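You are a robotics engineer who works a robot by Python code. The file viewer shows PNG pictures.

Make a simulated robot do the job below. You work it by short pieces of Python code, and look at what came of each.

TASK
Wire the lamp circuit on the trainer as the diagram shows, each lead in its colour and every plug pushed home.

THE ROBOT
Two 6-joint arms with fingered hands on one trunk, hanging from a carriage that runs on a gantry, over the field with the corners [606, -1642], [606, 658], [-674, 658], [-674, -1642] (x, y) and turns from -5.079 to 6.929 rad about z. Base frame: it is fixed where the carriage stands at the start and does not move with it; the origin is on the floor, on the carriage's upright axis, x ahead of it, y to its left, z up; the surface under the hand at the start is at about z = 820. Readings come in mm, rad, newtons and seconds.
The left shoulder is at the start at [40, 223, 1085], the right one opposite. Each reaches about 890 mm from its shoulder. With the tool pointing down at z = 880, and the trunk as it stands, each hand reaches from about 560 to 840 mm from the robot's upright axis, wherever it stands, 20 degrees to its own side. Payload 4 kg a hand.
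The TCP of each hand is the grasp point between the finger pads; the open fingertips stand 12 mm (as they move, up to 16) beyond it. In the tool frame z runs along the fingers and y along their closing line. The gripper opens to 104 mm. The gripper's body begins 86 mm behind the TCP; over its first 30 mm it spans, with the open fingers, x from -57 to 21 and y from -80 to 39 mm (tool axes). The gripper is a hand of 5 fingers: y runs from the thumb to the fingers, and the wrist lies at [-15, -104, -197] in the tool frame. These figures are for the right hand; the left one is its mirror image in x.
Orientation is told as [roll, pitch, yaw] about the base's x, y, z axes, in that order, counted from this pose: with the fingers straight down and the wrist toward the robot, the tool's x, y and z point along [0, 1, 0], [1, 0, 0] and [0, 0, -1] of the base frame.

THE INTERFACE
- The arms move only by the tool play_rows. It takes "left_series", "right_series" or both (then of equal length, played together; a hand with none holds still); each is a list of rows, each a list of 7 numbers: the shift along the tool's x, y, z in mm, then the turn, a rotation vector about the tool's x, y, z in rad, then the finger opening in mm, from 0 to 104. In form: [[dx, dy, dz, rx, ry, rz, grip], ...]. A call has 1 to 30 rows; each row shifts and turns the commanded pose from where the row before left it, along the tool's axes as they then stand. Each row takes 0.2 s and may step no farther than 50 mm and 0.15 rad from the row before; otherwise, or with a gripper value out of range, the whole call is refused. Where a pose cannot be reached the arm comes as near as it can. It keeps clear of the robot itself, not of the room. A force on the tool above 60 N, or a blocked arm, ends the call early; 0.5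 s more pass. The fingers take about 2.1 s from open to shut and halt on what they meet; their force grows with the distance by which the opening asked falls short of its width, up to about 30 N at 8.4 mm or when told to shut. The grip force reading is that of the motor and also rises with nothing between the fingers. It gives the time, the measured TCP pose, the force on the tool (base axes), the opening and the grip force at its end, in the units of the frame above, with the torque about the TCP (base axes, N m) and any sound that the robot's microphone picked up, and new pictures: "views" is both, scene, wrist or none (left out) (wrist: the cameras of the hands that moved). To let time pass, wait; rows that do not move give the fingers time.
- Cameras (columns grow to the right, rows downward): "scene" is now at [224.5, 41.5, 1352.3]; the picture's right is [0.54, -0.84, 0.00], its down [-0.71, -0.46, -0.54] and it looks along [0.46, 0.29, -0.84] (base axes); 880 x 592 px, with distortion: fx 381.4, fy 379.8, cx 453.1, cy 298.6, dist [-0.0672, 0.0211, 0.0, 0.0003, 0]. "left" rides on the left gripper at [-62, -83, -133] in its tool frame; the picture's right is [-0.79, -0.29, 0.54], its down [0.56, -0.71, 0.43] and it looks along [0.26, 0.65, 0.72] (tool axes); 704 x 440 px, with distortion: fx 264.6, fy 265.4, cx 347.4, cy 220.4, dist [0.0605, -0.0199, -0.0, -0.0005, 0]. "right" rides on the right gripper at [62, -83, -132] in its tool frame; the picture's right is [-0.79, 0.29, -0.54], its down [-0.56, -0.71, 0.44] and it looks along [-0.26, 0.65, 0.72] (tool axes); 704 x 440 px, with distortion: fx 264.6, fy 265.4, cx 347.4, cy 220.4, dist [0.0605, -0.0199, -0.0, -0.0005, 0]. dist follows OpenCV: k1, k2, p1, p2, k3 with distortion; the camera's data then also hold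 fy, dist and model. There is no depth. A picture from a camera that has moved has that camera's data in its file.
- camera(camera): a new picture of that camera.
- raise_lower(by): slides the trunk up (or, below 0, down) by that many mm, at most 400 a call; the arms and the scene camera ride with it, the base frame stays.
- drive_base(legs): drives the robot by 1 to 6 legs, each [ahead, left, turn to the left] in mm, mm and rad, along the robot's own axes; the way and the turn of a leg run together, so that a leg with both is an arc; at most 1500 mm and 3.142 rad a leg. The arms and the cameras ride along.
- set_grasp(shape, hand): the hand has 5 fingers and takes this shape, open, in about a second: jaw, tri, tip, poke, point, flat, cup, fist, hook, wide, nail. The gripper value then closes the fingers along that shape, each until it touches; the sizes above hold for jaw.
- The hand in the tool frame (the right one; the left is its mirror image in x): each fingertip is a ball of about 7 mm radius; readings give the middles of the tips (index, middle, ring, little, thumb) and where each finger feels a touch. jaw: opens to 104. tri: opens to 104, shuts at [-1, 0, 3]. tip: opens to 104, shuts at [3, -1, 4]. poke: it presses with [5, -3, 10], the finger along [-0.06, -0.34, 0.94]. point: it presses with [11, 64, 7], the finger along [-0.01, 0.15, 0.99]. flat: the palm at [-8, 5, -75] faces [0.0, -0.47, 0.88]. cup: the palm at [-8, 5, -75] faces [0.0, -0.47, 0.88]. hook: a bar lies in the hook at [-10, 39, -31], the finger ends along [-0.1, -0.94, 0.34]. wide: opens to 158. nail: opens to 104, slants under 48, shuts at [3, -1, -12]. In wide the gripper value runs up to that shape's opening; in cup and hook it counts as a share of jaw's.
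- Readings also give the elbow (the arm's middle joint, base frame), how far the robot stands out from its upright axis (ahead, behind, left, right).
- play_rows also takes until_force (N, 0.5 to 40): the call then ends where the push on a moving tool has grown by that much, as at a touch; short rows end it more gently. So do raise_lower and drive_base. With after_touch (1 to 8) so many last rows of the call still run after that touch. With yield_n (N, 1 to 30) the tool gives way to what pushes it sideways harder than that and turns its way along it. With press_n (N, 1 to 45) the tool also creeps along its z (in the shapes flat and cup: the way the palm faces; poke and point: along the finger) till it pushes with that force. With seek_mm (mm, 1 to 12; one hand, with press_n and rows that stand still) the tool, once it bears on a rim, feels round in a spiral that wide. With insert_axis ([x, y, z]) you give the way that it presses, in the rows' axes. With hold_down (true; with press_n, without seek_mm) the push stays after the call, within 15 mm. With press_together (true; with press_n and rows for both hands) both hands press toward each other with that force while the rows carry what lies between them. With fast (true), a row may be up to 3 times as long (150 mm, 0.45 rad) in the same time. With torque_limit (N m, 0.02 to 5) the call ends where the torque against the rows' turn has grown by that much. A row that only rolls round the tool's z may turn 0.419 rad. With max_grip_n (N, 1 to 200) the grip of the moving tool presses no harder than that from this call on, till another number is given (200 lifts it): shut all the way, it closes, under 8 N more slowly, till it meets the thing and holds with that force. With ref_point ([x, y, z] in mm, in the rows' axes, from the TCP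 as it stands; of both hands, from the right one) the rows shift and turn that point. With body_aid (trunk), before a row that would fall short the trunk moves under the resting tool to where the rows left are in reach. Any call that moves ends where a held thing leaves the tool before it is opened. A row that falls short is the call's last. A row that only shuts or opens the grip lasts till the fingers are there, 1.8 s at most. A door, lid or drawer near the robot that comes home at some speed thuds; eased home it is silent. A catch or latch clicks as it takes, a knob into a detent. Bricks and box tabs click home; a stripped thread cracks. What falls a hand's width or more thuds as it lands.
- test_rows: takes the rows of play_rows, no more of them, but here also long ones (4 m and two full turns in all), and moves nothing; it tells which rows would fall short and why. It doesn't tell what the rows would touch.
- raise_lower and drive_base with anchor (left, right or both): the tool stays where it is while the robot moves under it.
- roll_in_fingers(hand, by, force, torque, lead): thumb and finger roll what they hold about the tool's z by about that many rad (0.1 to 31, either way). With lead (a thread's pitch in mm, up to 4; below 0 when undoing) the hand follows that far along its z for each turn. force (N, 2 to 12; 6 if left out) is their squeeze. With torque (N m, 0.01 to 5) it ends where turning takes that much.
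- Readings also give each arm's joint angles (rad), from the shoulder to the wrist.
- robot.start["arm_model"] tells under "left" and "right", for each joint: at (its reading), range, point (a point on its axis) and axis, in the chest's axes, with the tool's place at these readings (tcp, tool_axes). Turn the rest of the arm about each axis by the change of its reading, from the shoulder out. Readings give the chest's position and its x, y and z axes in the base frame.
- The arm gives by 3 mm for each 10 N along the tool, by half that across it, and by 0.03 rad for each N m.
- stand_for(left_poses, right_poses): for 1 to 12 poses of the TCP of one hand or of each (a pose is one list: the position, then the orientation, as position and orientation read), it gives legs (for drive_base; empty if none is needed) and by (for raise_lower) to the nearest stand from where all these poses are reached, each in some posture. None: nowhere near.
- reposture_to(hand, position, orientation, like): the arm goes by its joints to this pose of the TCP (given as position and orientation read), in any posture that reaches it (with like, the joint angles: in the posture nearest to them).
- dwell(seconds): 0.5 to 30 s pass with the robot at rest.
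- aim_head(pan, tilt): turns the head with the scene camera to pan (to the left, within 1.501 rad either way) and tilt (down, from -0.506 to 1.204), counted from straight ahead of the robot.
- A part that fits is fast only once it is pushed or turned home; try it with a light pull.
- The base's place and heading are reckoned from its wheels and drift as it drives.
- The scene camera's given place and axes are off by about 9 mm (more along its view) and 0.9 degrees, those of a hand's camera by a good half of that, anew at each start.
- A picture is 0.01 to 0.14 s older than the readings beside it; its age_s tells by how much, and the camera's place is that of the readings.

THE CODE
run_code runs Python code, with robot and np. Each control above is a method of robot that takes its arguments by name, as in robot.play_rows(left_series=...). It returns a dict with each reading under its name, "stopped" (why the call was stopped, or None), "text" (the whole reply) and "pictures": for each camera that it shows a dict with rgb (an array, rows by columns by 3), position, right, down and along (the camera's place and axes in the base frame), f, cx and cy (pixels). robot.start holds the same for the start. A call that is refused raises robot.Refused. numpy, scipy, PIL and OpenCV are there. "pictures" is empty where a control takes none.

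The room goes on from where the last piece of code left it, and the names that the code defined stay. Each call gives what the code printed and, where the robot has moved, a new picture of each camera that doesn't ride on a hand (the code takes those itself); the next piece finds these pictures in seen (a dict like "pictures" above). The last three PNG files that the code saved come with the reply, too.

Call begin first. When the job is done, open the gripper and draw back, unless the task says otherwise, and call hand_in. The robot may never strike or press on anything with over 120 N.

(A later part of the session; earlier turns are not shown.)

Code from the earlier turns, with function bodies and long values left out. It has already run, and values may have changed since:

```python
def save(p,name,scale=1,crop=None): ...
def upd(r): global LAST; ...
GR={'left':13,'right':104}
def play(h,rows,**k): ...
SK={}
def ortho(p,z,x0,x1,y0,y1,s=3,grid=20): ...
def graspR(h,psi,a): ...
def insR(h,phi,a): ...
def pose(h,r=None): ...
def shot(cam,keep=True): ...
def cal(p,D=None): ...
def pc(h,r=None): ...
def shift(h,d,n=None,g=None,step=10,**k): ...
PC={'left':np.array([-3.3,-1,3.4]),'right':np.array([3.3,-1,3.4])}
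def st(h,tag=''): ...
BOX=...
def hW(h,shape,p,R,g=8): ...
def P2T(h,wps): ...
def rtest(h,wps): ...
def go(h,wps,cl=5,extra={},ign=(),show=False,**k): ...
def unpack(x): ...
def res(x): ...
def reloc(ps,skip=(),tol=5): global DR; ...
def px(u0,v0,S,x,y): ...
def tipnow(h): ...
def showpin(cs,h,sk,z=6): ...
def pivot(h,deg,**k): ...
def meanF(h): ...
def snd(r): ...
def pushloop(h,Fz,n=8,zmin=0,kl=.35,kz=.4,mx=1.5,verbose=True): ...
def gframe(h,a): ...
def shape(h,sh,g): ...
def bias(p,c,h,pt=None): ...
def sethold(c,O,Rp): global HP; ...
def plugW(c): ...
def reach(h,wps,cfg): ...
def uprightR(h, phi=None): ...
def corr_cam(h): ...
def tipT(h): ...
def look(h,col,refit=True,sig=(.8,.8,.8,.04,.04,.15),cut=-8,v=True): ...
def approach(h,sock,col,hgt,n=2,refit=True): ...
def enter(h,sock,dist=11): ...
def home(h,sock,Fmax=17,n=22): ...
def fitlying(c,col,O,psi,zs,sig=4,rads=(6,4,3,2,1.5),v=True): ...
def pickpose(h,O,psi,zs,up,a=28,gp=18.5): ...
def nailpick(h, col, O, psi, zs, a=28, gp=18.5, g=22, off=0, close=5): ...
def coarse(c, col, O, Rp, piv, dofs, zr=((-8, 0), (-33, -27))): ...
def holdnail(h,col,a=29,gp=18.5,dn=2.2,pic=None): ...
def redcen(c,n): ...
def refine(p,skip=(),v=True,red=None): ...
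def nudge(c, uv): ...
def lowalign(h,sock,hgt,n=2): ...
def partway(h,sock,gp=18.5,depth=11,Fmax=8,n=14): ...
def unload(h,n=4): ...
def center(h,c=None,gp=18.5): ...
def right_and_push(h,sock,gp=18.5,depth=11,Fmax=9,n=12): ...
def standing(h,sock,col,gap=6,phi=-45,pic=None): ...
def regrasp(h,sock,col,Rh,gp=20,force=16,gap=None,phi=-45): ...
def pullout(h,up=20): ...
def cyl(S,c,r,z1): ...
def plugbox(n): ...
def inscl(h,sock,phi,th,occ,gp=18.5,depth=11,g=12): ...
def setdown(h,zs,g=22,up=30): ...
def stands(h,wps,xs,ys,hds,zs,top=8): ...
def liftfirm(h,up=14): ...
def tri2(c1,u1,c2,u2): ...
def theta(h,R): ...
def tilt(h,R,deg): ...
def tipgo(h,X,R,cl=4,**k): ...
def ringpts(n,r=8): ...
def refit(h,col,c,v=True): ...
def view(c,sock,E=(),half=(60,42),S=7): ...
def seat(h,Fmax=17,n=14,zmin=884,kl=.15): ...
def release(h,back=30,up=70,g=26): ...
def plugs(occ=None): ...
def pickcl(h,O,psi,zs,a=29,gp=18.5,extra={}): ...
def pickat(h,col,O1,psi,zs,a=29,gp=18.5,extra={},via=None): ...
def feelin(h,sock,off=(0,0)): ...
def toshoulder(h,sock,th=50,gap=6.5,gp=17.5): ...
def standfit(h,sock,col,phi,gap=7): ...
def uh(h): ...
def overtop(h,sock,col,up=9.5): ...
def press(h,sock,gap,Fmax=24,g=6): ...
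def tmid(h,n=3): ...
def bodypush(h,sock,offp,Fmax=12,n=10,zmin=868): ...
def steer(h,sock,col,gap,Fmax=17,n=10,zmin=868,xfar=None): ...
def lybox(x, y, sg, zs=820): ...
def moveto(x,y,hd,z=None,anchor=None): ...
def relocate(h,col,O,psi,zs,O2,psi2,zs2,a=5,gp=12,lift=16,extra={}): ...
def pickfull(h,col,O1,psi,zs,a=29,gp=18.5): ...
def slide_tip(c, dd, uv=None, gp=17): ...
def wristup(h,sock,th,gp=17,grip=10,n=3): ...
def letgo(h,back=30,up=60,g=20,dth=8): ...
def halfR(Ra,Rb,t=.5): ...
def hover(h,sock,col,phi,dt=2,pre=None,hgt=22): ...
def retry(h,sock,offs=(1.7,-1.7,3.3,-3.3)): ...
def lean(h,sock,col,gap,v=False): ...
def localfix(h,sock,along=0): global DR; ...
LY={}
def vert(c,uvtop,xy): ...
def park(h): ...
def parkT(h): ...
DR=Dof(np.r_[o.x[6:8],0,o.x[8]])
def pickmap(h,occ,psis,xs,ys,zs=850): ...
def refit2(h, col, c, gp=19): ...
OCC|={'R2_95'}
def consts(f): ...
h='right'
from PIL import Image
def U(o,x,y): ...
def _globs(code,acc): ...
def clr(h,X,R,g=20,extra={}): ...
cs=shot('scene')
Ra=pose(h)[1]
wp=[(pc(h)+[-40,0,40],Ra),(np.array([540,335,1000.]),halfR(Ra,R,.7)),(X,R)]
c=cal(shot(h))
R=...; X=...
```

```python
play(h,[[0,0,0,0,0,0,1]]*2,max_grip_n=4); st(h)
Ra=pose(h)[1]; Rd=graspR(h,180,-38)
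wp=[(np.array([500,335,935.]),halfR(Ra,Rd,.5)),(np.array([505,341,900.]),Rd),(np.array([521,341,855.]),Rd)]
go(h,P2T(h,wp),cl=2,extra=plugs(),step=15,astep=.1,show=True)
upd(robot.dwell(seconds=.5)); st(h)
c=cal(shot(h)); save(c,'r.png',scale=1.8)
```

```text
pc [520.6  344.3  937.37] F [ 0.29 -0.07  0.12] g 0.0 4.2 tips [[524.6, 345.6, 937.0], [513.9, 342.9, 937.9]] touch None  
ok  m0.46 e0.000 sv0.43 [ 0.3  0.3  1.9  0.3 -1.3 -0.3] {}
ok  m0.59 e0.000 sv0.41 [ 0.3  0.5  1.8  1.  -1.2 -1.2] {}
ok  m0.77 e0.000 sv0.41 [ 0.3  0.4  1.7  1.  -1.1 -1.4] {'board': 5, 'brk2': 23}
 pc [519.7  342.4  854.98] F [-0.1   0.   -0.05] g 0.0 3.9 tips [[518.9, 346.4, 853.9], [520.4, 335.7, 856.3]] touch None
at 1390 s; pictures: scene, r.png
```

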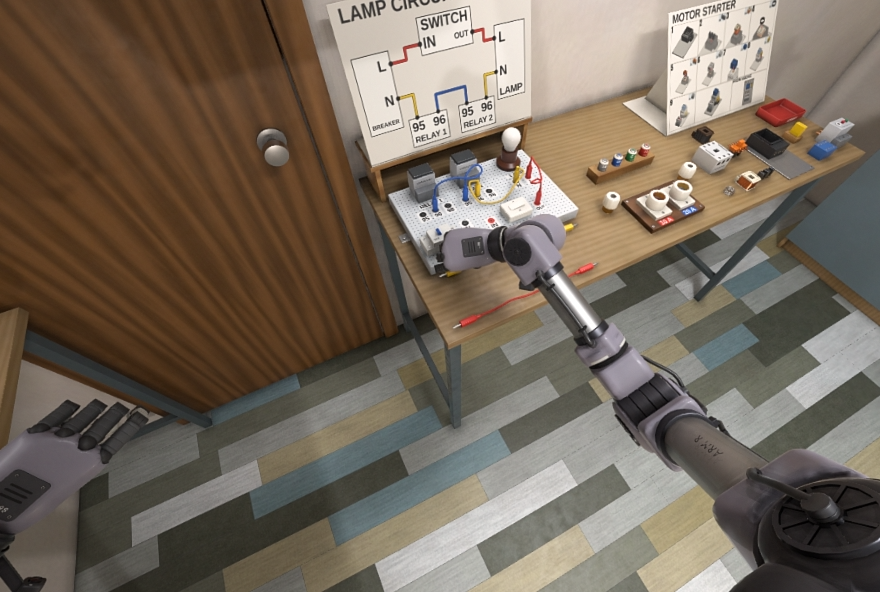

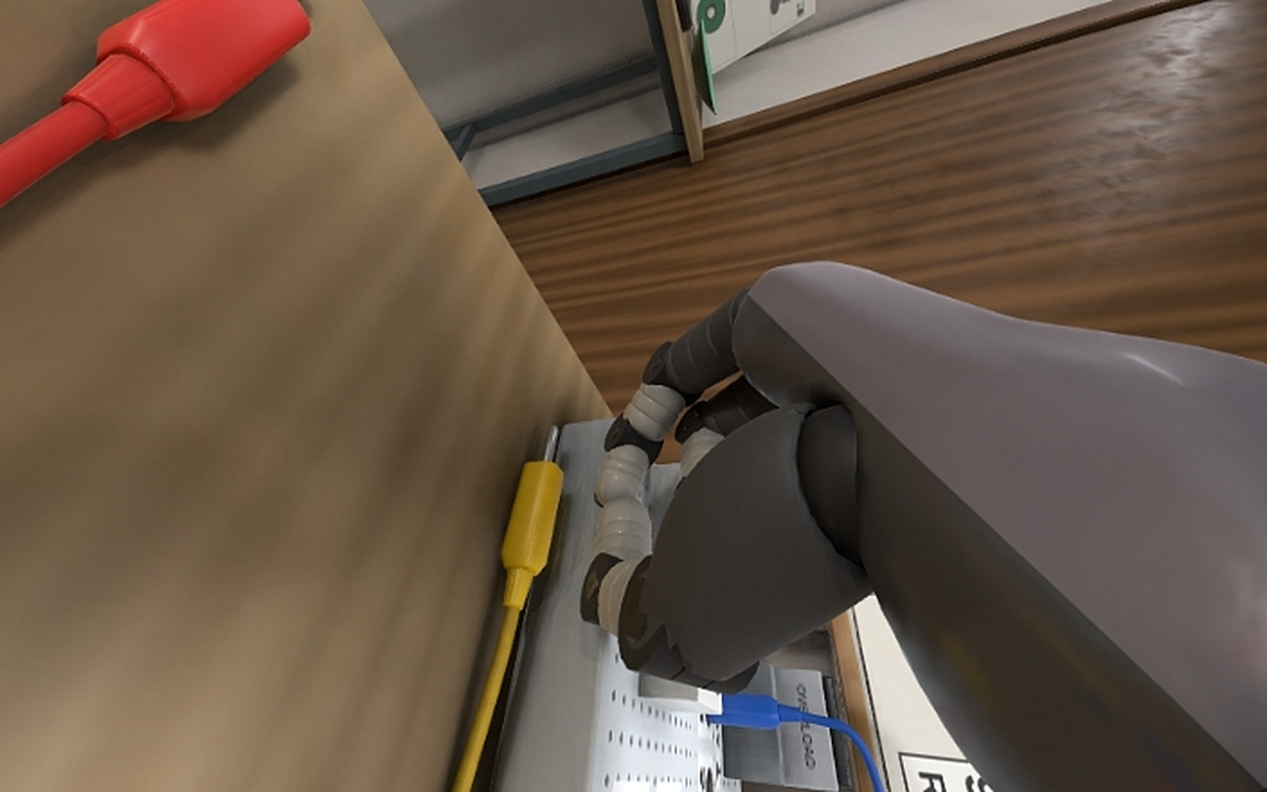

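```python
print(c['position'])
LYr={k:v for k,v in LY.items() if k.startswith('r2')}; LYr['r2c']=(390,425,110,346,820,826)
for X in ([524.5,341,840],[500,335,840],[470,328,840]):
    print(X,clr(h,X,Rd,0,LYr))
    S_=hW(h,'nail',np.array(X)-Rd@PC[h],Rd,0); S_=S_[np.linalg.norm(S_[:,:3]-X,axis=1)>45]; k_=np.argmin(S_[:,2]-S_[:,3]); print(S_[k_])
```

```text
[393.19 281.64 906.39]
[524.5, 341, 840] {'board': 0, 'table': 12, 'brk2': 14, 'brk': 19, 'lever': 22}
[515.43 382.58 857.11   9.  ]
[500, 335, 840] {'table': 12, 'board': 24}
[490.93 376.58 857.11   9.  ]
[470, 328, 840] {'table': 12}
[460.93 369.58 857.11   9.  ]
at 1390 s; pictures: none, as the robot has not moved
```

```python
shift(h,[4.3,-2,-8],step=3); st(h)
shift(h,[0,0,-12],step=1,until_force=1.5); st(h,'touch')
c=cal(shot(h)); save(c,'r.png',scale=5,crop=(250,210,400,350))
```

```text
pc [524.   339.21 846.78] F [ 0.3  0.2 -0.3] g 0.0 4.7 tips [[523.2, 343.2, 845.7], [524.7, 332.5, 848.1]] touch None  
touch pc [524.21 339.01 838.99] F [-0.7 -0.3  0.6] g 0.0 3.8 tips [[522.5, 342.3, 838.7], [524.8, 332.0, 842.6]] touch None stopped in row 11 (right hand): the force on the tool changed by as much as was asked; the commanded pose now lies on the row's line, as far along as the tool got
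at 1394 s; pictures: scene, r.png
```

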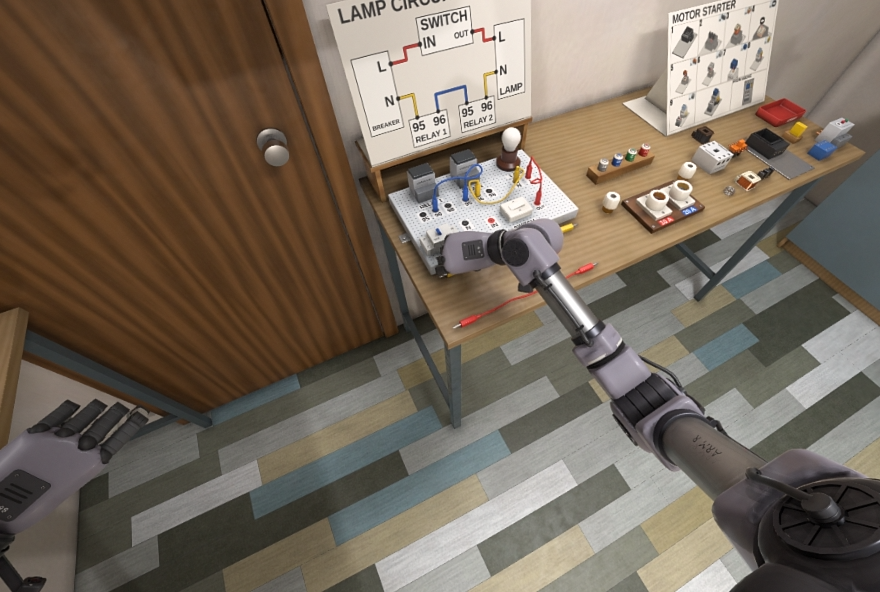

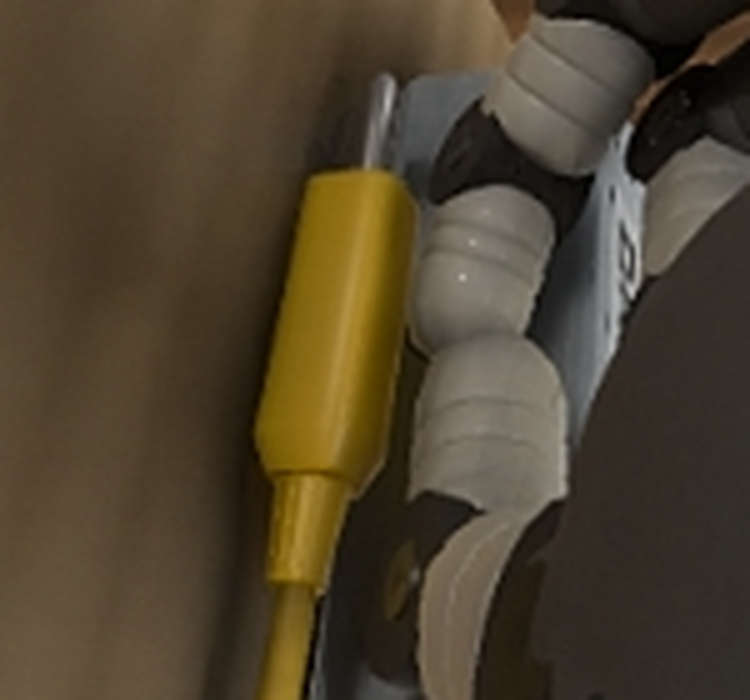

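```python
def slidepress(h,d,n,F=2.5):
    R=pose(h)[1]; dd=R.T@np.array(d,float)/n
    r=play(h,[list(dd)+[0,0,0,GR[h]]]*n,press_n=F,insert_axis=list(R.T@np.array([0,0,-1.])))
    st(h,'slid'); return r
slidepress(h,[0,0,0],3)
slidepress(h,[-18,-3,0],9)
c=cal(shot(h)); save(c,'r.png',scale=5,crop=(250,210,400,350))
```

```text
slid pc [524.41 339.01 838.58] F [-0.54  0.03  2.39] g 0.0 4.3 tips [[522.7, 342.3, 838.3], [525.0, 332.0, 842.2]] touch None  
slid pc [508.41 336.7  839.18] F [1.1 0.6 2.4] g 0.0 3.6 tips [[506.8, 340.0, 838.9], [509.0, 329.7, 842.8]] touch None
at 1397 s; pictures: scene, r.png
```

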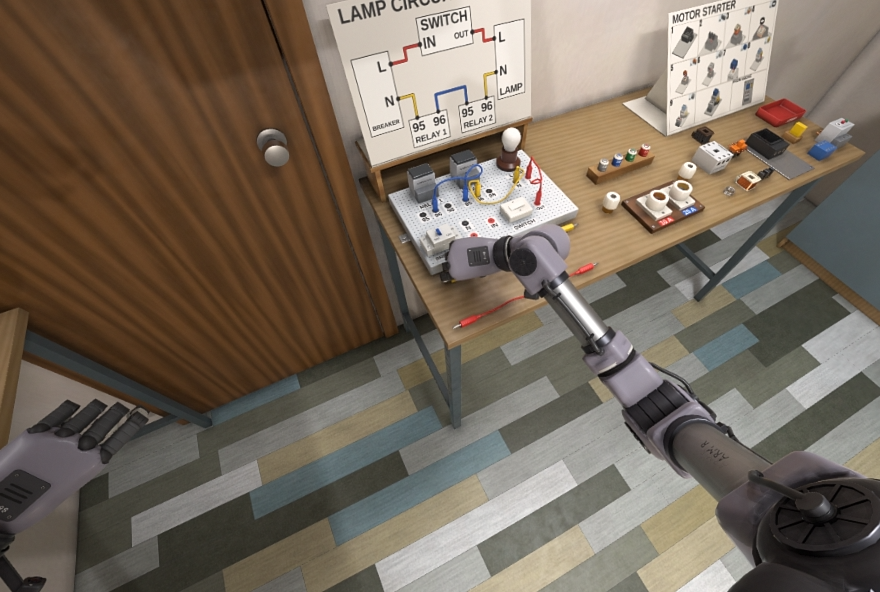

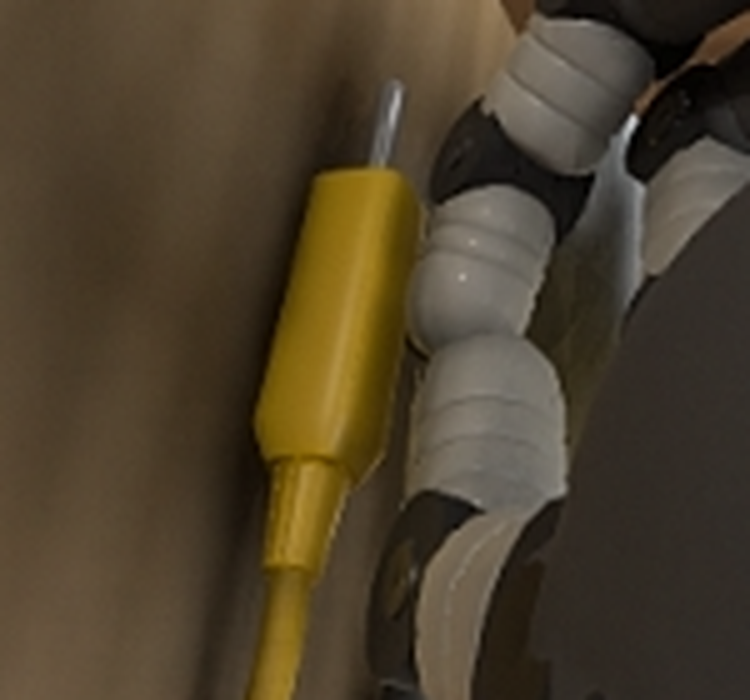

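```python
slidepress(h,[-42,-8,0],18)
c=cal(shot(h)); save(c,'r.png',scale=5,crop=(250,210,400,350))
shift(h,[0,0,25],step=6); st(h)
c=cal(shot(h)); save(c,'r2.png',scale=1.6)
```

```text
slid pc [465.72 329.51 839.88] F [0.5 0.3 2.4] g 0.0 4.4 tips [[464.1, 332.8, 839.6], [466.8, 323.6, 841.3]] touch None  
 pc [464.53 328.5  863.58] F [-0.7 -0.7 -0.8] g 0.0 4.0 tips [[463.0, 332.0, 863.3], [465.6, 322.6, 865.0]] touch None
at 1403 s; pictures: scene, r.png, r2.png
```

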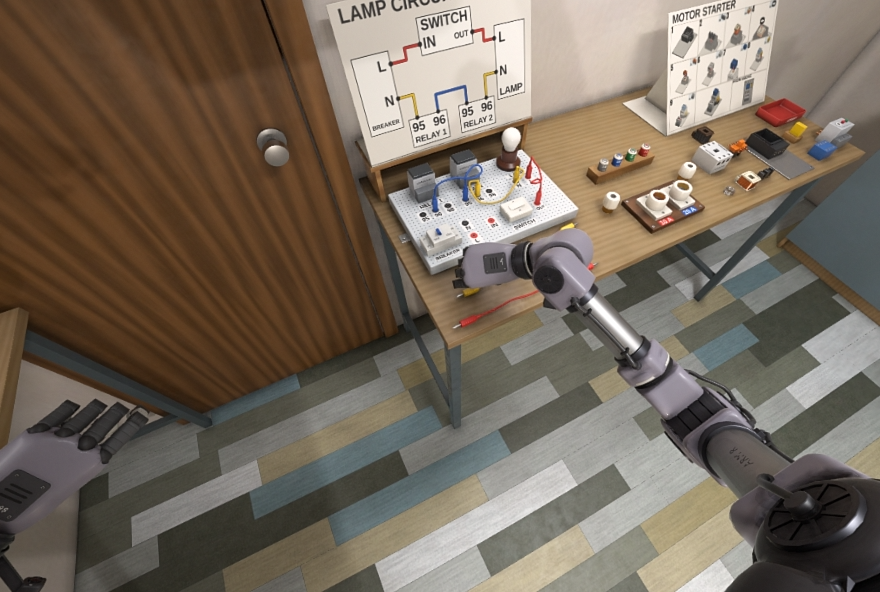

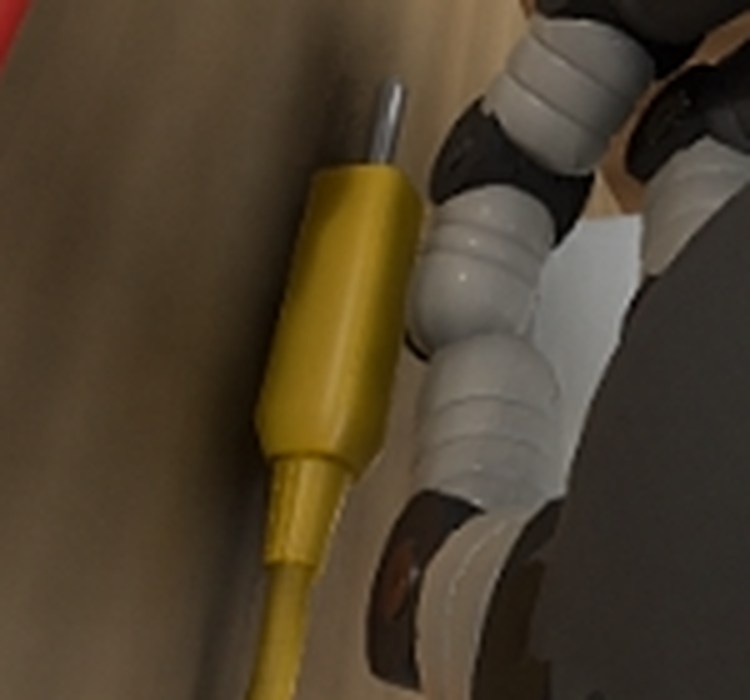

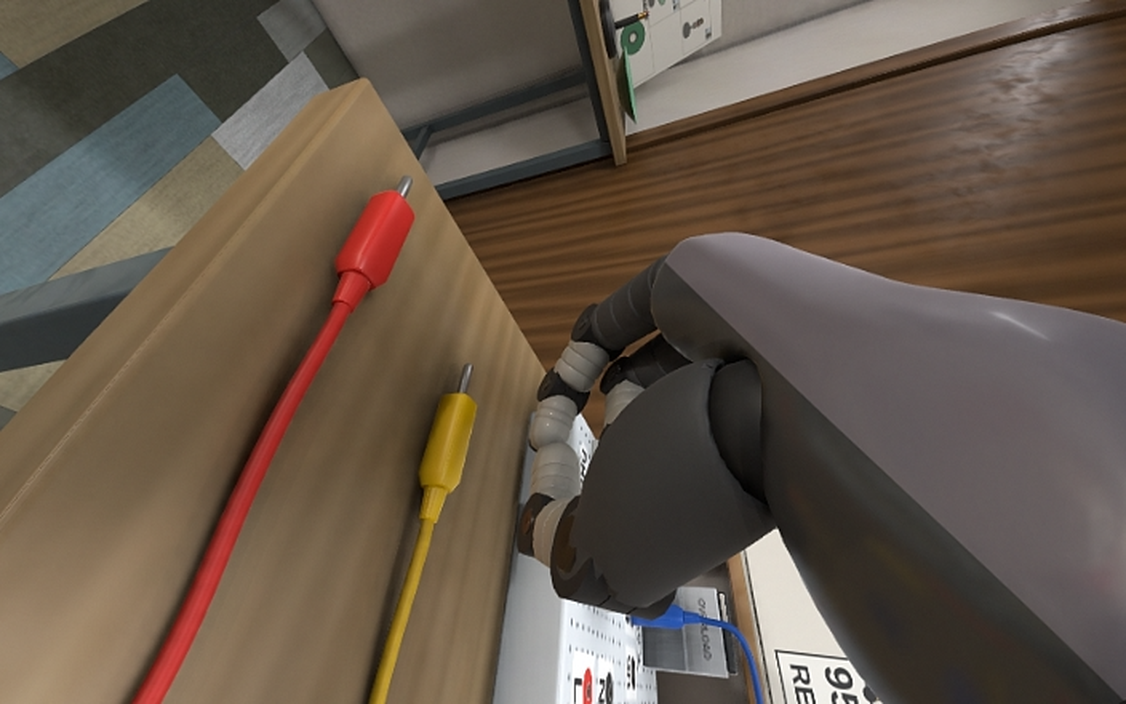

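```python
def scan(h,sock,occ,phis,gp=18.5):
    for ph in phis:
        d1=inscl(h,sock,ph,30,occ,gp,6,10); d2=inscl(h,sock,ph,37,occ,gp,18,12)
        d={k:min(d1.get(k,99),d2.get(k,99)) for k in set(d1)|set(d2)}
        d=dict(sorted(d.items(),key=lambda kv:kv[1]))
        if min([v for k,v in d.items() if k!='bluearch']+[99])>=0: print('  ',h,sock,ph,{k:v for k,v in d.items() if v<16})
scan('right','R1_95',OCC,range(-30,120,10))
scan('left','R1_95',OCC,range(-120,60,10))
o2=OCC|{'R1_95'}
for hh,ph in (('right',range(-60,200,10)),('left',range(-200,60,10))):
    scan(hh,'N',o2,ph)
o3=o2|{'N'}
for hh,ph in (('right',range(-60,200,10)),('left',range(-200,60,10))):
    scan(hh,'L',o3,ph); scan(hh,'IN',o3,ph)
```

```text
right R1_95 0 {'r1a': 1, 'bluearch': 6, 'board': 10, 'r1b': 12}
   right R1_95 10 {'r1a': 5, 'bluearch': 7, 'board': 10}
   right R1_95 20 {'bluearch': 7, 'r1a': 10, 'board': 10, 'pR1_96': 13, 'brk2': 15}
   right R1_95 30 {'bluearch': 5, 'board': 10, 'brk2': 11, 'pR1_96': 11, 'r1a': 15}
   right R1_95 40 {'bluearch': 3, 'pR1_96': 8, 'brk2': 9, 'board': 9, 'lever': 13}
   right R1_95 50 {'bluearch': -1, 'pR1_96': 5, 'lever': 6, 'brk2': 7, 'board': 8}
   right R1_95 60 {'bluearch': -5, 'pR1_96': 1, 'lever': 2, 'brk2': 6, 'board': 10}
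   left R1_95 -40 {'bluearch': -35, 'pR1_96': 0, 'board': 3, 'r1a': 5, 'brk2': 9}
   left R1_95 -30 {'bluearch': -34, 'r1a': 0, 'board': 0, 'pR1_96': 1, 'brk2': 11, 'r1b': 15}
   right N 10 {'brk2': 0, 'lever': 2, 'bluearch': 6, 'brk': 7, 'board': 10, 'pR1_96': 15}
   right N 20 {'lever': 2, 'brk2': 3, 'brk': 9, 'bluearch': 10, 'board': 10, 'pR1_96': 15}
   right N 30 {'lever': 5, 'brk2': 7, 'board': 10, 'brk': 13, 'bluearch': 15}
   right N 40 {'lever': 6, 'brk2': 9, 'board': 10}
   right N 50 {'lever': 5, 'brk2': 5, 'board': 10}
   right N 60 {'brk2': 1, 'lever': 8, 'board': 10, 'brk': 12}
   left N -170 {'lever': 6, 'bluearch': 8, 'board': 10, 'brk2': 11, 'pR1_96': 12}
   left N -160 {'lever': 2, 'brk2': 9, 'board': 10, 'bluearch': 15}
   left N -150 {'lever': 2, 'brk2': 3, 'board': 10, 'brk': 14}
   left N -50 {'brk': 3, 'board': 10, 'brk2': 15}
   left N -40 {'brk': 8, 'board': 10}
   left N -30 {'board': 10, 'brk': 14, 'bluearch': 15}
   left N -20 {'board': 10, 'bluearch': 10, 'pR2_95': 14}
   left N -10 {'bluearch': 6, 'board': 10, 'pR2_95': 12}
   right L 30 {'brk2': 0, 'lever': 3, 'brk': 4, 'pN': 4, 'board': 10}
   right L 120 {'brk': 3, 'arch': 8, 'board': 10, 'brk2': 13}
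   left L -70 {'brk': 2, 'brk2': 10, 'board': 10}
   left L -60 {'brk': 7, 'board': 10}
   left L -50 {'board': 10, 'brk': 12, 'pN': 15}
   left L -40 {'pN': 10, 'board': 10}
   left L -30 {'pN': 4, 'board': 10}
at 1403 s; pictures: none, as the robot has not moved
```

```python
def scan2(h,sock,occ,phis,sets,lim=-3):
    for ph in phis:
        d={}
        for th,gp,dep in sets:
            for k,v in inscl(h,sock,ph,th,occ,gp,dep,12).items(): d[k]=min(d.get(k,99),v)
        d=dict(sorted(d.items(),key=lambda kv:kv[1]))
        if min([v for k,v in d.items() if k!='bluearch']+[99])>=lim: print('  ',h,sock,ph,{k:v for k,v in d.items() if v<14})
for nm,occ in (('none',OCC),('N',o3),('L',o2|{'L'}),('NL',o3|{'L'})):
    print(nm)
    for hh,ph in (('right',range(-90,270,10)),('left',range(-270,90,10))):
        scan2(hh,'IN',occ,ph,((30,18.5,6),(37,18.5,18)))
```

```text
none
   right IN -60 {'bluearch': -14, 'sw': -2, 'board': 0, 'rocker': 10, 'pR1_96': 12, 'pR2_95': 13, 'pR2_96': 13}
   right IN -50 {'board': 0, 'sw': 1, 'bluearch': 3, 'pR2_95': 13}
   right IN -40 {'board': 0, 'brk': 4, 'sw': 5, 'brk2': 6, 'bluearch': 8, 'lever': 11}
   right IN -10 {'brk': -3, 'brk2': -2, 'board': 0}
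   right IN 0 {'board': 7}
   right IN 10 {'board': 10}
   right IN 20 {'board': 10}
   right IN 30 {'board': 10, 'sw': 13}
   right IN 40 {'sw': 7, 'board': 10}
   right IN 50 {'sw': 1, 'board': 10}
   left IN -180 {'bluearch': -29, 'board': 0, 'pR1_96': 10, 'easel': 12}
   left IN -170 {'bluearch': -17, 'board': 0}
   left IN -130 {'board': 1, 'sw': 1, 'lever': 11, 'brk2': 12, 'brk': 13, 'rocker': 13}
   left IN -120 {'sw': -2, 'rocker': 9, 'board': 10}
   left IN -60 {'rocker': -3, 'sw': -2, 'arch': 10, 'board': 10}
   left IN -50 {'sw': -1, 'rocker': 2, 'arch': 4, 'board': 10}
   left IN -40 {'arch': -1, 'sw': 1, 'rocker': 4, 'board': 10}
N
   right IN -10 {'brk': -3, 'brk2': -2, 'board': 0, 'pN': 1}
   right IN 0 {'pN': -3, 'board': 7}
   left IN -120 {'sw': -2, 'pN': 0, 'rocker': 9, 'board': 10}
   left IN -60 {'rocker': -3, 'sw': -2, 'arch': 10, 'board': 10}
   left IN -50 {'sw': -1, 'rocker': 2, 'arch': 4, 'board': 10}
   left IN -40 {'arch': -1, 'sw': 1, 'rocker': 4, 'board': 10}
L
   right IN 20 {'pL': 1, 'board': 10}
   right IN 30 {'pL': 1, 'board': 10, 'sw': 13}
   right IN 40 {'pL': -1, 'sw': 7, 'board': 10}
   left IN -170 {'bluearch': -17, 'board': 0, 'pL': 0}
   left IN -60 {'rocker': -3, 'sw': -2, 'arch': 10, 'board': 10, 'pL': 12}
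   left IN -50 {'sw': -1, 'rocker': 2, 'arch': 4, 'board': 10}
   left IN -40 {'arch': -1, 'sw': 1, 'rocker': 4, 'board': 10}
NL
   left IN -60 {'rocker': -3, 'sw': -2, 'arch': 10, 'board': 10, 'pL': 12}
   left IN -50 {'sw': -1, 'rocker': 2, 'arch': 4, 'board': 10}
   left IN -40 {'arch': -1, 'sw': 1, 'rocker': 4, 'board': 10}
at 1403 s; pictures: none, as the robot has not moved
```

```python
import itertools, functools
@functools.lru_cache(None)
def bestins(sock,occ):
    out=[]
    for hh,phis in (('right',range(-60,200,5)),('left',range(-200,60,5))):
        for ph in phis:
            d={}
            for th,gp,dep in ((30,18.5,6),(37,18.5,18)):
                for k,v in inscl(hh,sock,ph,th,OCC|set(occ),gp,dep,12).items(): d[k]=min(d.get(k,99),v)
            m=min([v for k,v in d.items() if k!='bluearch']+[99])
            out.append((m,hh,ph,{k:v for k,v in sorted(d.items(),key=lambda kv:kv[1]) if v<13}))
    out.sort(key=lambda t:-t[0])
    res_=[]
    for hh in ('right','left'):
        res_.append([o for o in out if o[1]==hh][0])
    return res_
for order in itertools.permutations(['R1_95','N','L','IN']):
    ms=[];tx=''
    for i,s_ in enumerate(order):
        b=bestins(s_,tuple(sorted(order[:i]))); ms.append(max(x[0] for x in b)); tx+=' | %s '%s_+' '.join('%s%d:%d'%(x[1][0],x[2],x[0]) for x in b)
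    print(min(ms),tx)
```

```text
0  | R1_95 r20:10 l-150:10 | N r40:6 l-35:10 | L r120:3 l-55:10 | IN r50:-4 l-45:0
0  | R1_95 r20:10 l-150:10 | N r40:6 l-35:10 | IN r-5:0 l-45:0 | L r120:2 l-70:2
-3  | R1_95 r20:10 l-150:10 | L r0:4 l-55:10 | N r75:-3 l-70:-6 | IN r50:-4 l-45:0
-3  | R1_95 r20:10 l-150:10 | L r0:4 l-55:10 | IN r25:2 l-170:0 | N r75:-3 l-120:-7
2  | R1_95 r20:10 l-150:10 | IN r5:10 l-130:1 | N r40:6 l-175:7 | L r120:2 l-70:2
-3  | R1_95 r20:10 l-150:10 | IN r5:10 l-130:1 | L r0:4 l-70:2 | N r75:-3 l-120:-7
0  | N r40:6 l-35:10 | R1_95 r20:10 l-150:10 | L r120:3 l-55:10 | IN r50:-4 l-45:0
0  | N r40:6 l-35:10 | R1_95 r20:10 l-150:10 | IN r-5:0 l-45:0 | L r120:2 l-70:2
0  | N r40:6 l-35:10 | L r120:3 l-55:10 | R1_95 r20:10 l-150:10 | IN r50:-4 l-45:0
0  | N r40:6 l-35:10 | L r120:3 l-55:10 | IN r50:-4 l-45:0 | R1_95 r20:10 l-150:10
0  | N r40:6 l-35:10 | IN r-5:0 l-45:0 | R1_95 r20:10 l-150:10 | L r120:2 l-70:2
0  | N r40:6 l-35:10 | IN r-5:0 l-45:0 | L r120:2 l-70:2 | R1_95 r20:10 l-150:10
-3  | L r0:4 l-55:10 | R1_95 r20:10 l-150:10 | N r75:-3 l-70:-6 | IN r50:-4 l-45:0
-3  | L r0:4 l-55:10 | R1_95 r20:10 l-150:10 | IN r25:2 l-170:0 | N r75:-3 l-120:-7
-3  | L r0:4 l-55:10 | N r75:-3 l-70:-6 | R1_95 r20:10 l-150:10 | IN r50:-4 l-45:0
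-3  | L r0:4 l-55:10 | N r75:-3 l-70:-6 | IN r50:-4 l-45:0 | R1_95 r20:10 l-150:10
-3  | L r0:4 l-55:10 | IN r25:2 l-170:0 | R1_95 r20:10 l-150:10 | N r75:-3 l-120:-7
-3  | L r0:4 l-55:10 | IN r25:2 l-170:0 | N r75:-3 l-120:-7 | R1_95 r20:10 l-150:10
2  | IN r5:10 l-130:1 | R1_95 r20:10 l-150:10 | N r40:6 l-175:7 | L r120:2 l-70:2
-3  | IN r5:10 l-130:1 | R1_95 r20:10 l-150:10 | L r0:4 l-70:2 | N r75:-3 l-120:-7
2  | IN r5:10 l-130:1 | N r40:6 l-175:7 | R1_95 r20:10 l-150:10 | L r120:2 l-70:2
2  | IN r5:10 l-130:1 | N r40:6 l-175:7 | L r120:2 l-70:2 | R1_95 r20:10 l-150:10
-3  | IN r5:10 l-130:1 | L r0:4 l-70:2 | R1_95 r20:10 l-150:10 | N r75:-3 l-120:-7
-3  | IN r5:10 l-130:1 | L r0:4 l-70:2 | N r75:-3 l-120:-7 | R1_95 r20:10 l-150:10
at 1403 s; pictures: none, as the robot has not moved
```

```python
Wp=[pickpose(h,np.array([462,345,826.]),86,820,up,29,19) for up in (0,60)]
Wh=[(np.array(X,float),insR(h,25,37)) for X in ([480,290,1100],[552,254,1110],[594,333,982])]
Wi=[(np.r_[SK['R1_95'][:2],z],insR(h,25,th)) for th,z in ((30,908),(30,886),(38,866),(46,930))]
print(reach(h,Wp+Wh+Wi,(-144,555,11,1215)))
stands(h,Wp+Wh+Wi,np.arange(-200,200,50),np.arange(340,660,60),[-40,-30,-20,-10,0,10,20],[1150,1215,1280,1340],top=6)
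pickmap('left',OCC|{'R1_95'},[210,225,240,255,270],[570,585,600,615],[200,215,230,245,260])
```

```text
(array([0.69, 0.58, 0.35, 0.51, 0.34, 0.4 , 0.41, 0.41, 0.4 ]), array([0.47, 0.42, 0.46, 0.49, 0.39, 0.21, 0.19, 0.18, 0.29]))
(np.int64(-150), np.int64(520), 20, 1215) m [0.59 0.46 0.44 0.53 0.47 0.5  0.51 0.51 0.52] sv [0.42 0.34 0.44 0.47 0.43 0.27 0.25 0.25 0.35] q5 [ 0.4  0.5 -0.6 -0.4 -0.7 -1.1 -1.2 -1.  -0.7] q6 [-1.1 -1.3 -1.6 -1.5 -1.1 -0.8 -0.7 -0.7 -0.9]
(np.int64(-200), np.int64(520), 20, 1150) m [0.64 0.56 0.41 0.55 0.5  0.52 0.47 0.45 0.54] sv [0.41 0.35 0.49 0.5  0.44 0.21 0.19 0.18 0.27] q5 [ 0.5  0.6 -0.6 -0.4 -0.7 -1.1 -1.2 -1.  -0.7] q6 [-1.3 -1.4 -1.6 -1.5 -1.1 -0.7 -0.7 -0.7 -0.9]
(np.int64(-150), np.int64(580), 20, 1280) m [0.78 0.62 0.41 0.66 0.61 0.61 0.5  0.47 0.62] sv [0.4  0.39 0.37 0.42 0.4  0.2  0.18 0.16 0.29] q5 [ 0.5  0.6 -0.4 -0.3 -0.7 -1.3 -1.4 -1.2 -0.6] q6 [-0.9 -0.9 -1.5 -1.3 -1.  -0.6 -0.6 -0.5 -0.7]
(np.int64(-150), np.int64(640), 10, 1150) m [0.67 0.58 0.39 0.57 0.51 0.5  0.5  0.51 0.52] sv [0.4  0.33 0.41 0.48 0.45 0.24 0.22 0.23 0.34] q5 [ 0.7  0.8 -0.3 -0.2 -0.5 -0.9 -1.  -0.8 -0.5] q6 [-1.2 -1.3 -1.6 -1.4 -1.1 -0.7 -0.6 -0.6 -0.9]
(np.int64(-100), np.int64(520), 20, 1340) m [0.78 0.6  0.38 0.57 0.44 0.5  0.51 0.49 0.5 ] sv [0.42 0.44 0.43 0.46 0.36 0.23 0.21 0.19 0.28] q5 [ 0.3  0.3 -0.7 -0.5 -0.9 -1.5 -1.6 -1.4 -0.8] q6 [-0.8 -1.  -1.3 -1.3 -0.9 -0.7 -0.7 -0.6 -0.7]
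(np.int64(-150), np.int64(580), 20, 1215) m [0.61 0.49 0.37 0.54 0.62 0.6  0.6  0.61 0.63] sv [0.38 0.24 0.34 0.4  0.45 0.26 0.24 0.25 0.37] q5 [ 0.6  0.7 -0.4 -0.2 -0.6 -1.  -1.1 -0.9 -0.5] q6 [-0.9 -1.  -1.6 -1.5 -1.1 -0.7 -0.7 -0.7 -0.9]
      y: 200 215 230 245 260
psi 210
  x  615    .   .   .   .   .
  x  600    .   .   .   .   .
  x  585    .   .   .   .   .
  x  570    .   .   8   7   .
psi 225
  x  615    .   .   .   .   .
  x  600    .   .   .   .   .
  x  585    .   5  10   4   .
  x  570    .   3   9   .   .
psi 240
  x  615    .   .   .   .   .
  x  600    .   9   7   3   .
  x  585    .  10   3   .   .
  x  570    .  15   3   .   .
psi 255
  x  615    .   .   .   .   .
  x  600    .   7   .   .   .
  x  585    .   7   .   .   .
  x  570    8   8   .   .   .
psi 270
  x  615    .   .   .   .   .
  x  600    .   6   .   .   .
  x  585    .   6   .   .   .
  x  570    .   6   .   .   .
at 1403 s; pictures: none, as the robot has not moved
```

```python
Ra=pose(h)[1]; X,Rk=pickpose(h,np.array([462,345,826.]),86,820,130,10,19)
go(h,P2T(h,[(pc(h)+[0,0,70],Ra),(np.array([450,320,980.]),Rk)]),cl=8,extra=plugs(),step=25,astep=.1)
play(h,[[0,0,0,0,0,0,22]]*2)
moveto(-150,560,19,1215)
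upd(robot.aim_head(pan=-0.8,tilt=1.0))
cs=shot('scene'); c=shot(h); reloc([cs,c],OCC)
cs=shot('scene'); c=shot(h); st(h)
save(cal(c),'r.png',scale=1.5)
Image.fromarray(ortho(cal(cs),826,370,560,0,420,s=3,grid=20)).save('o.png')
```

```text
drive ok margin 9.00 {}
base [-149.6  560.4 1216.1] 19.1 None
[-149.5  560.4 1216.1]
Traceback (most recent call last):
  File "code236", line 6, in <module>
    cs=shot('scene'); c=shot(h); reloc([cs,c],OCC)
                                 ~~~~~^^^^^^^^^^^^
  File "code47", line 24, in reloc
    print('drift',o.x[:2],np.degrees(o.x[2]).round(2),[len(b) for b in obs],'res',np.round(np.abs(o.fun[:-1]).max()*.4,2),np.round(np.median(np.abs(o.fun[:-1]))*.4,2))
                                                                                           ~~~~~~~~~~~~~~~~~~~~~~^^
ValueError: zero-size array to reduction operation maximum which has no identity
at 1412 s; pictures: scene
```

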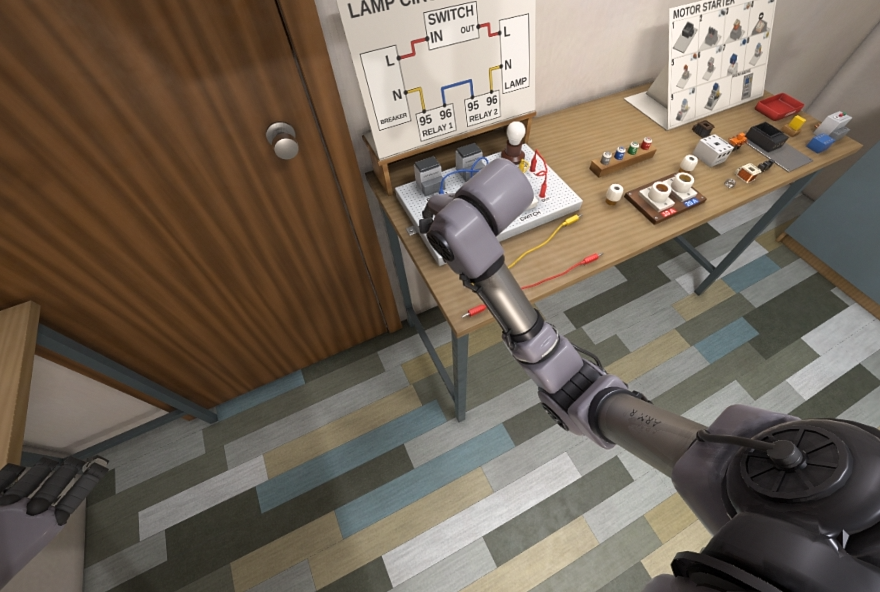

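```python
st(h); print(DR)
Rv=insR(h,35,62)
go(h,P2T(h,[(np.array([540,300,1010.]),halfR(pose(h)[1],Rv,.6)),(np.array([620,265,1000.]),Rv)]),cl=8,extra=plugs(),step=25,astep=.1,show=True)
upd(robot.dwell(seconds=.5))
cs=shot('scene'); c=shot(h)
save(cal(c),'r.png',scale=1.5)
reloc([cs,c],OCC)
```

```text
pc [468.2  412.23 980.1 ] F [-0.8 -1.1  0.4] g 19.9 0.0 tips [[488.0, 413.3, 979.0], [449.8, 411.4, 980.7]] touch None  
[array([[ 1., -0.,  0.],
       [ 0.,  1.,  0.],
       [ 0.,  0.,  1.]]), array([ 1.29, -2.74,  0.  ])]
ok  m0.19 e0.000 sv0.34 [ 0.5  0.6  1.9  0.3 -1.6  0.1] {}
ok  m0.48 e0.000 sv0.39 [ 0.6  0.5  1.5  0.2 -1.3 -0.3] {}
drift [-0.08 -2.05] 0.11 [4, 6] res 0.8 0.18
at 1415 s; pictures: scene, r.png
```

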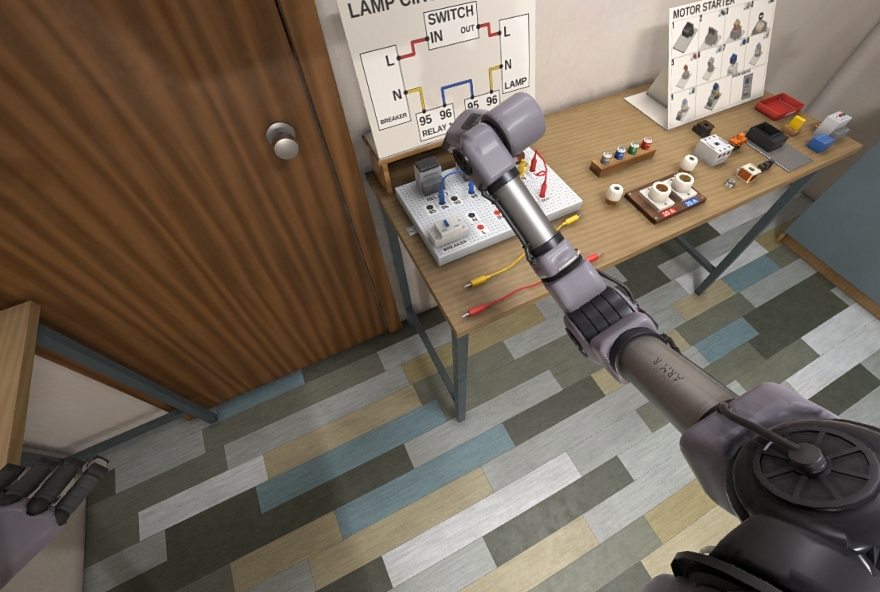

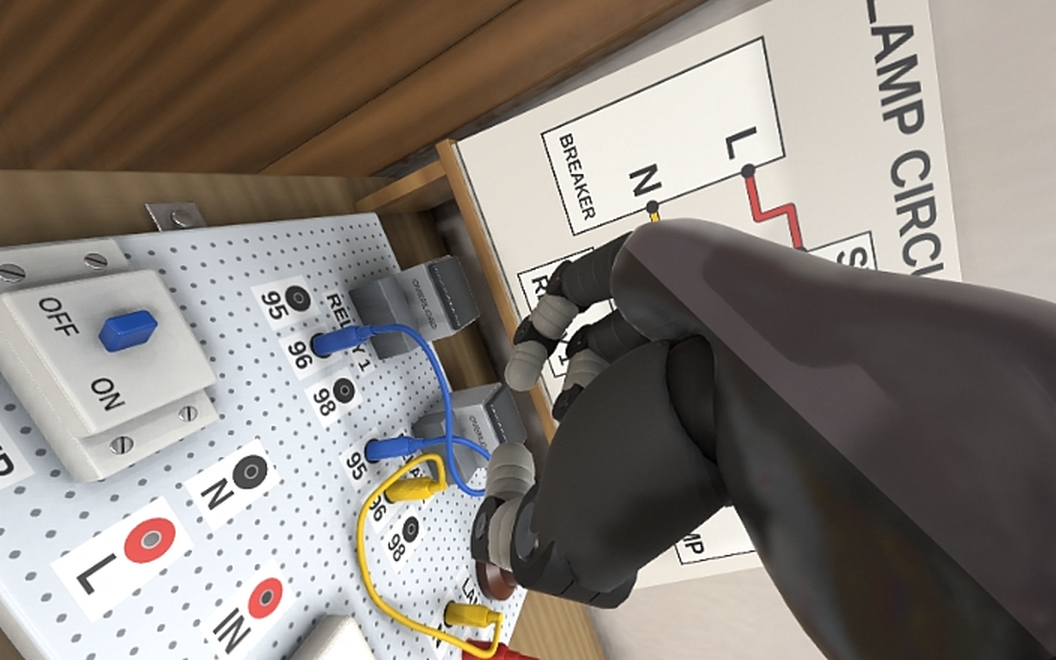

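```python
cs=cal(shot('scene'))
Image.fromarray(ortho(cs,826,370,560,0,420,s=3,grid=20)).save('o.png')
Ra=pose(h)[1]; X,Rk=pickpose(h,np.array([462,345,826.]),87,820,110,29,19)
go(h,P2T(h,[(np.array([530,300,1000.]),halfR(Ra,Rk,.6)),(X,Rk)]),cl=8,extra=plugs(),step=25,astep=.1,show=True)
O1,psi,im=pickat(h,'y',[462,345,826],87,820,a=29,gp=19,extra=LYr)
print(O1,psi,pickcl(h,O1,psi,820,29,19,LYr))
Image.fromarray(im).save('f.png')
```

```text
ok  m0.50 e0.000 sv0.32 [ 0.4  0.7  1.9  0.6 -1.5  0.6] {}
ok  m0.41 e0.000 sv0.22 [-0.1  1.   2.1  0.7 -1.1  1.3] {}
lying plug face [457.72 347.81 826.09] psi 90.6 62
[457.72 347.81 826.09] 90.5642461889607 {'r2c': -2, 'table': 0, 'r2L': 11, 'board': 18}
at 1421 s; pictures: scene, o.png, f.png
```

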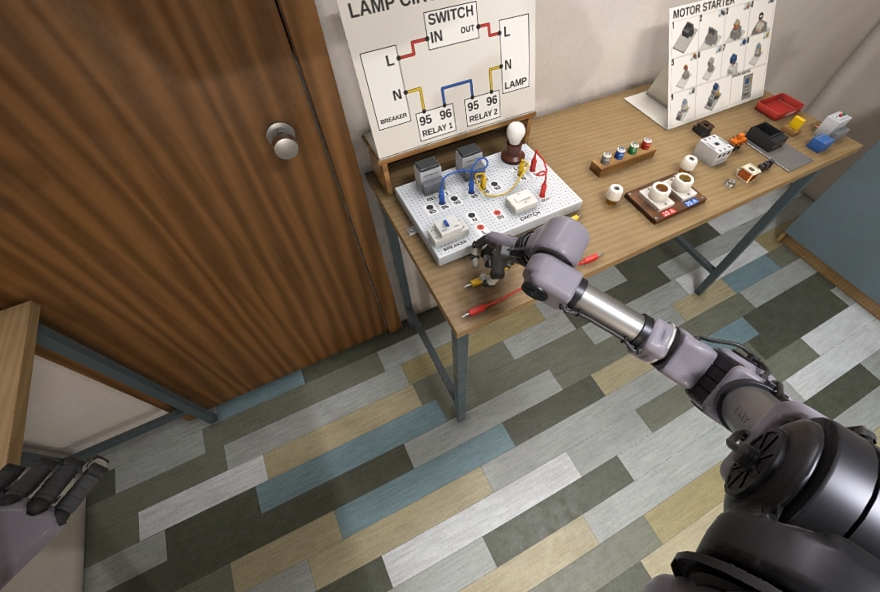

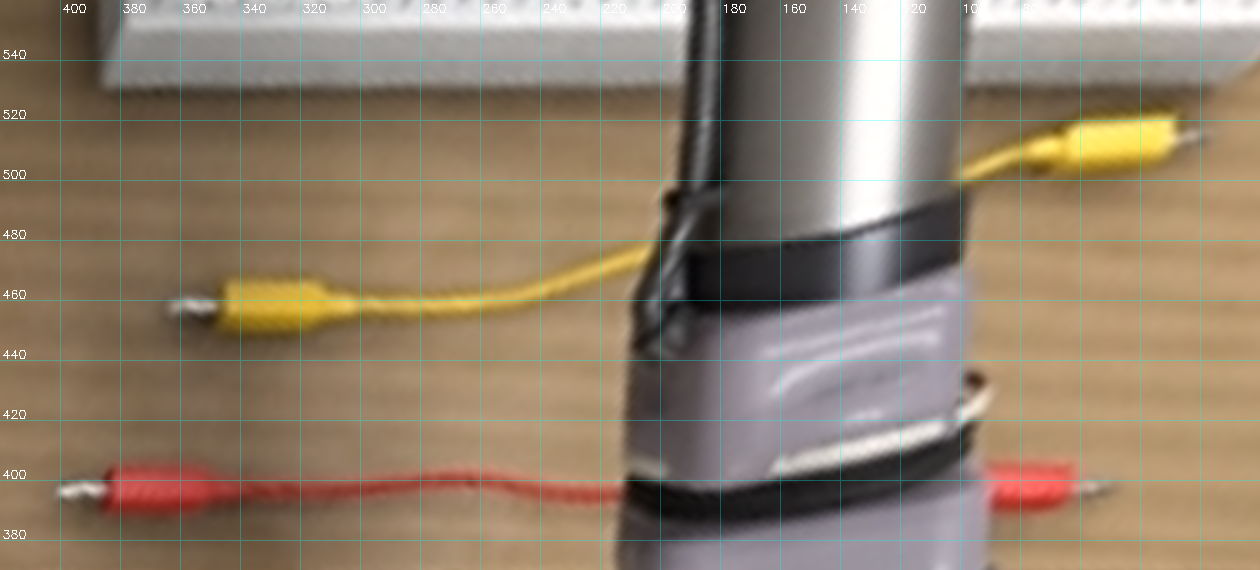

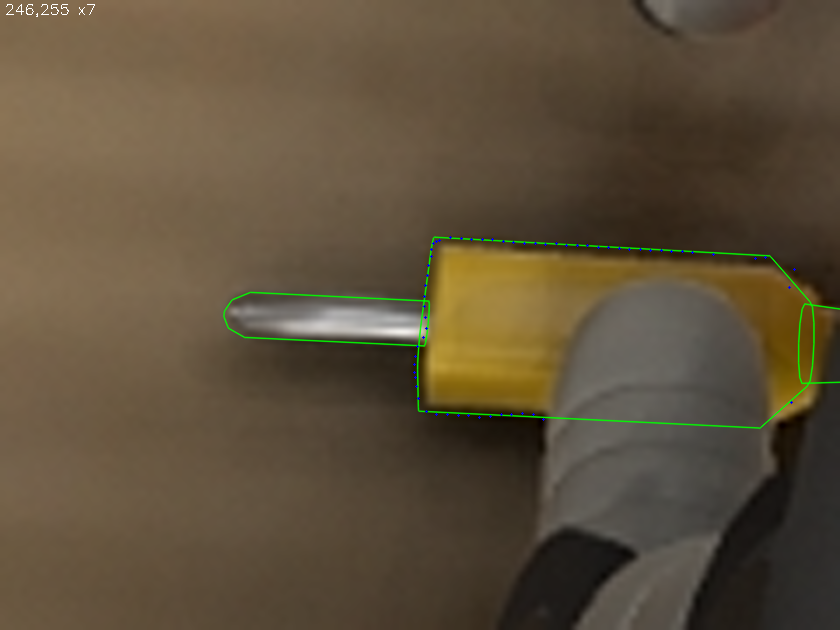

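```python
LYr['r2c']=(390,404,110,346,820,826)
pickfull(h,'y',O1,psi,820,a=29,gp=20)
HP0=HP
```

```text
lying plug face [457.75 347.77 825.99] psi 90.0 64
down pc [457.82 328.12 828.46] F [-0.8 -0.9  1.4] g 21.5 0.1 tips [[476.2, 327.0, 827.4], [439.8, 329.3, 829.5]] touch [(4, [445.3, 327.0, 820.1])] stopped in row 12 (right hand): the force on the tool changed by as much as was asked; the commanded pose now lies on the row's line, as far along as the tool got 
closed pc [457.55 328.52 828.07] F [-0.89  0.46  3.21] g 7.2 4.7 tips [[466.9, 329.9, 828.4], [444.1, 328.4, 827.6]] touch [(0, [461.5, 328.8, 828.3]), (4, [450.6, 328.7, 824.7])]  
lifted pc [458.15 329.02 842.17] F [-0.1  0.2 -0.8] g 5.6 3.1 tips [[467.6, 330.3, 841.3], [445.0, 327.9, 841.6]] touch [(0, [462.9, 329.6, 840.8]), (4, [451.2, 328.8, 842.0])]  
firm pc [458.35 329.12 842.27] F [0.06 0.07 0.21] g 5.0 13.4 tips [[467.0, 330.0, 843.3], [446.0, 327.5, 841.3]] touch [(0, [463.4, 330.1, 840.7]), (4, [451.2, 329.6, 841.5])]  
fit d [-0.41 -0.02  0.23] [0.06 0.78 3.16] sd [0.13 0.15 0.09] [0.61 0.38 2.38] n [92] med 0.15
[456.06 347.93 840.1 ] [-0.09  1.    0.  ] gp 19.0
at 1432 s; pictures: scene, a.png
```

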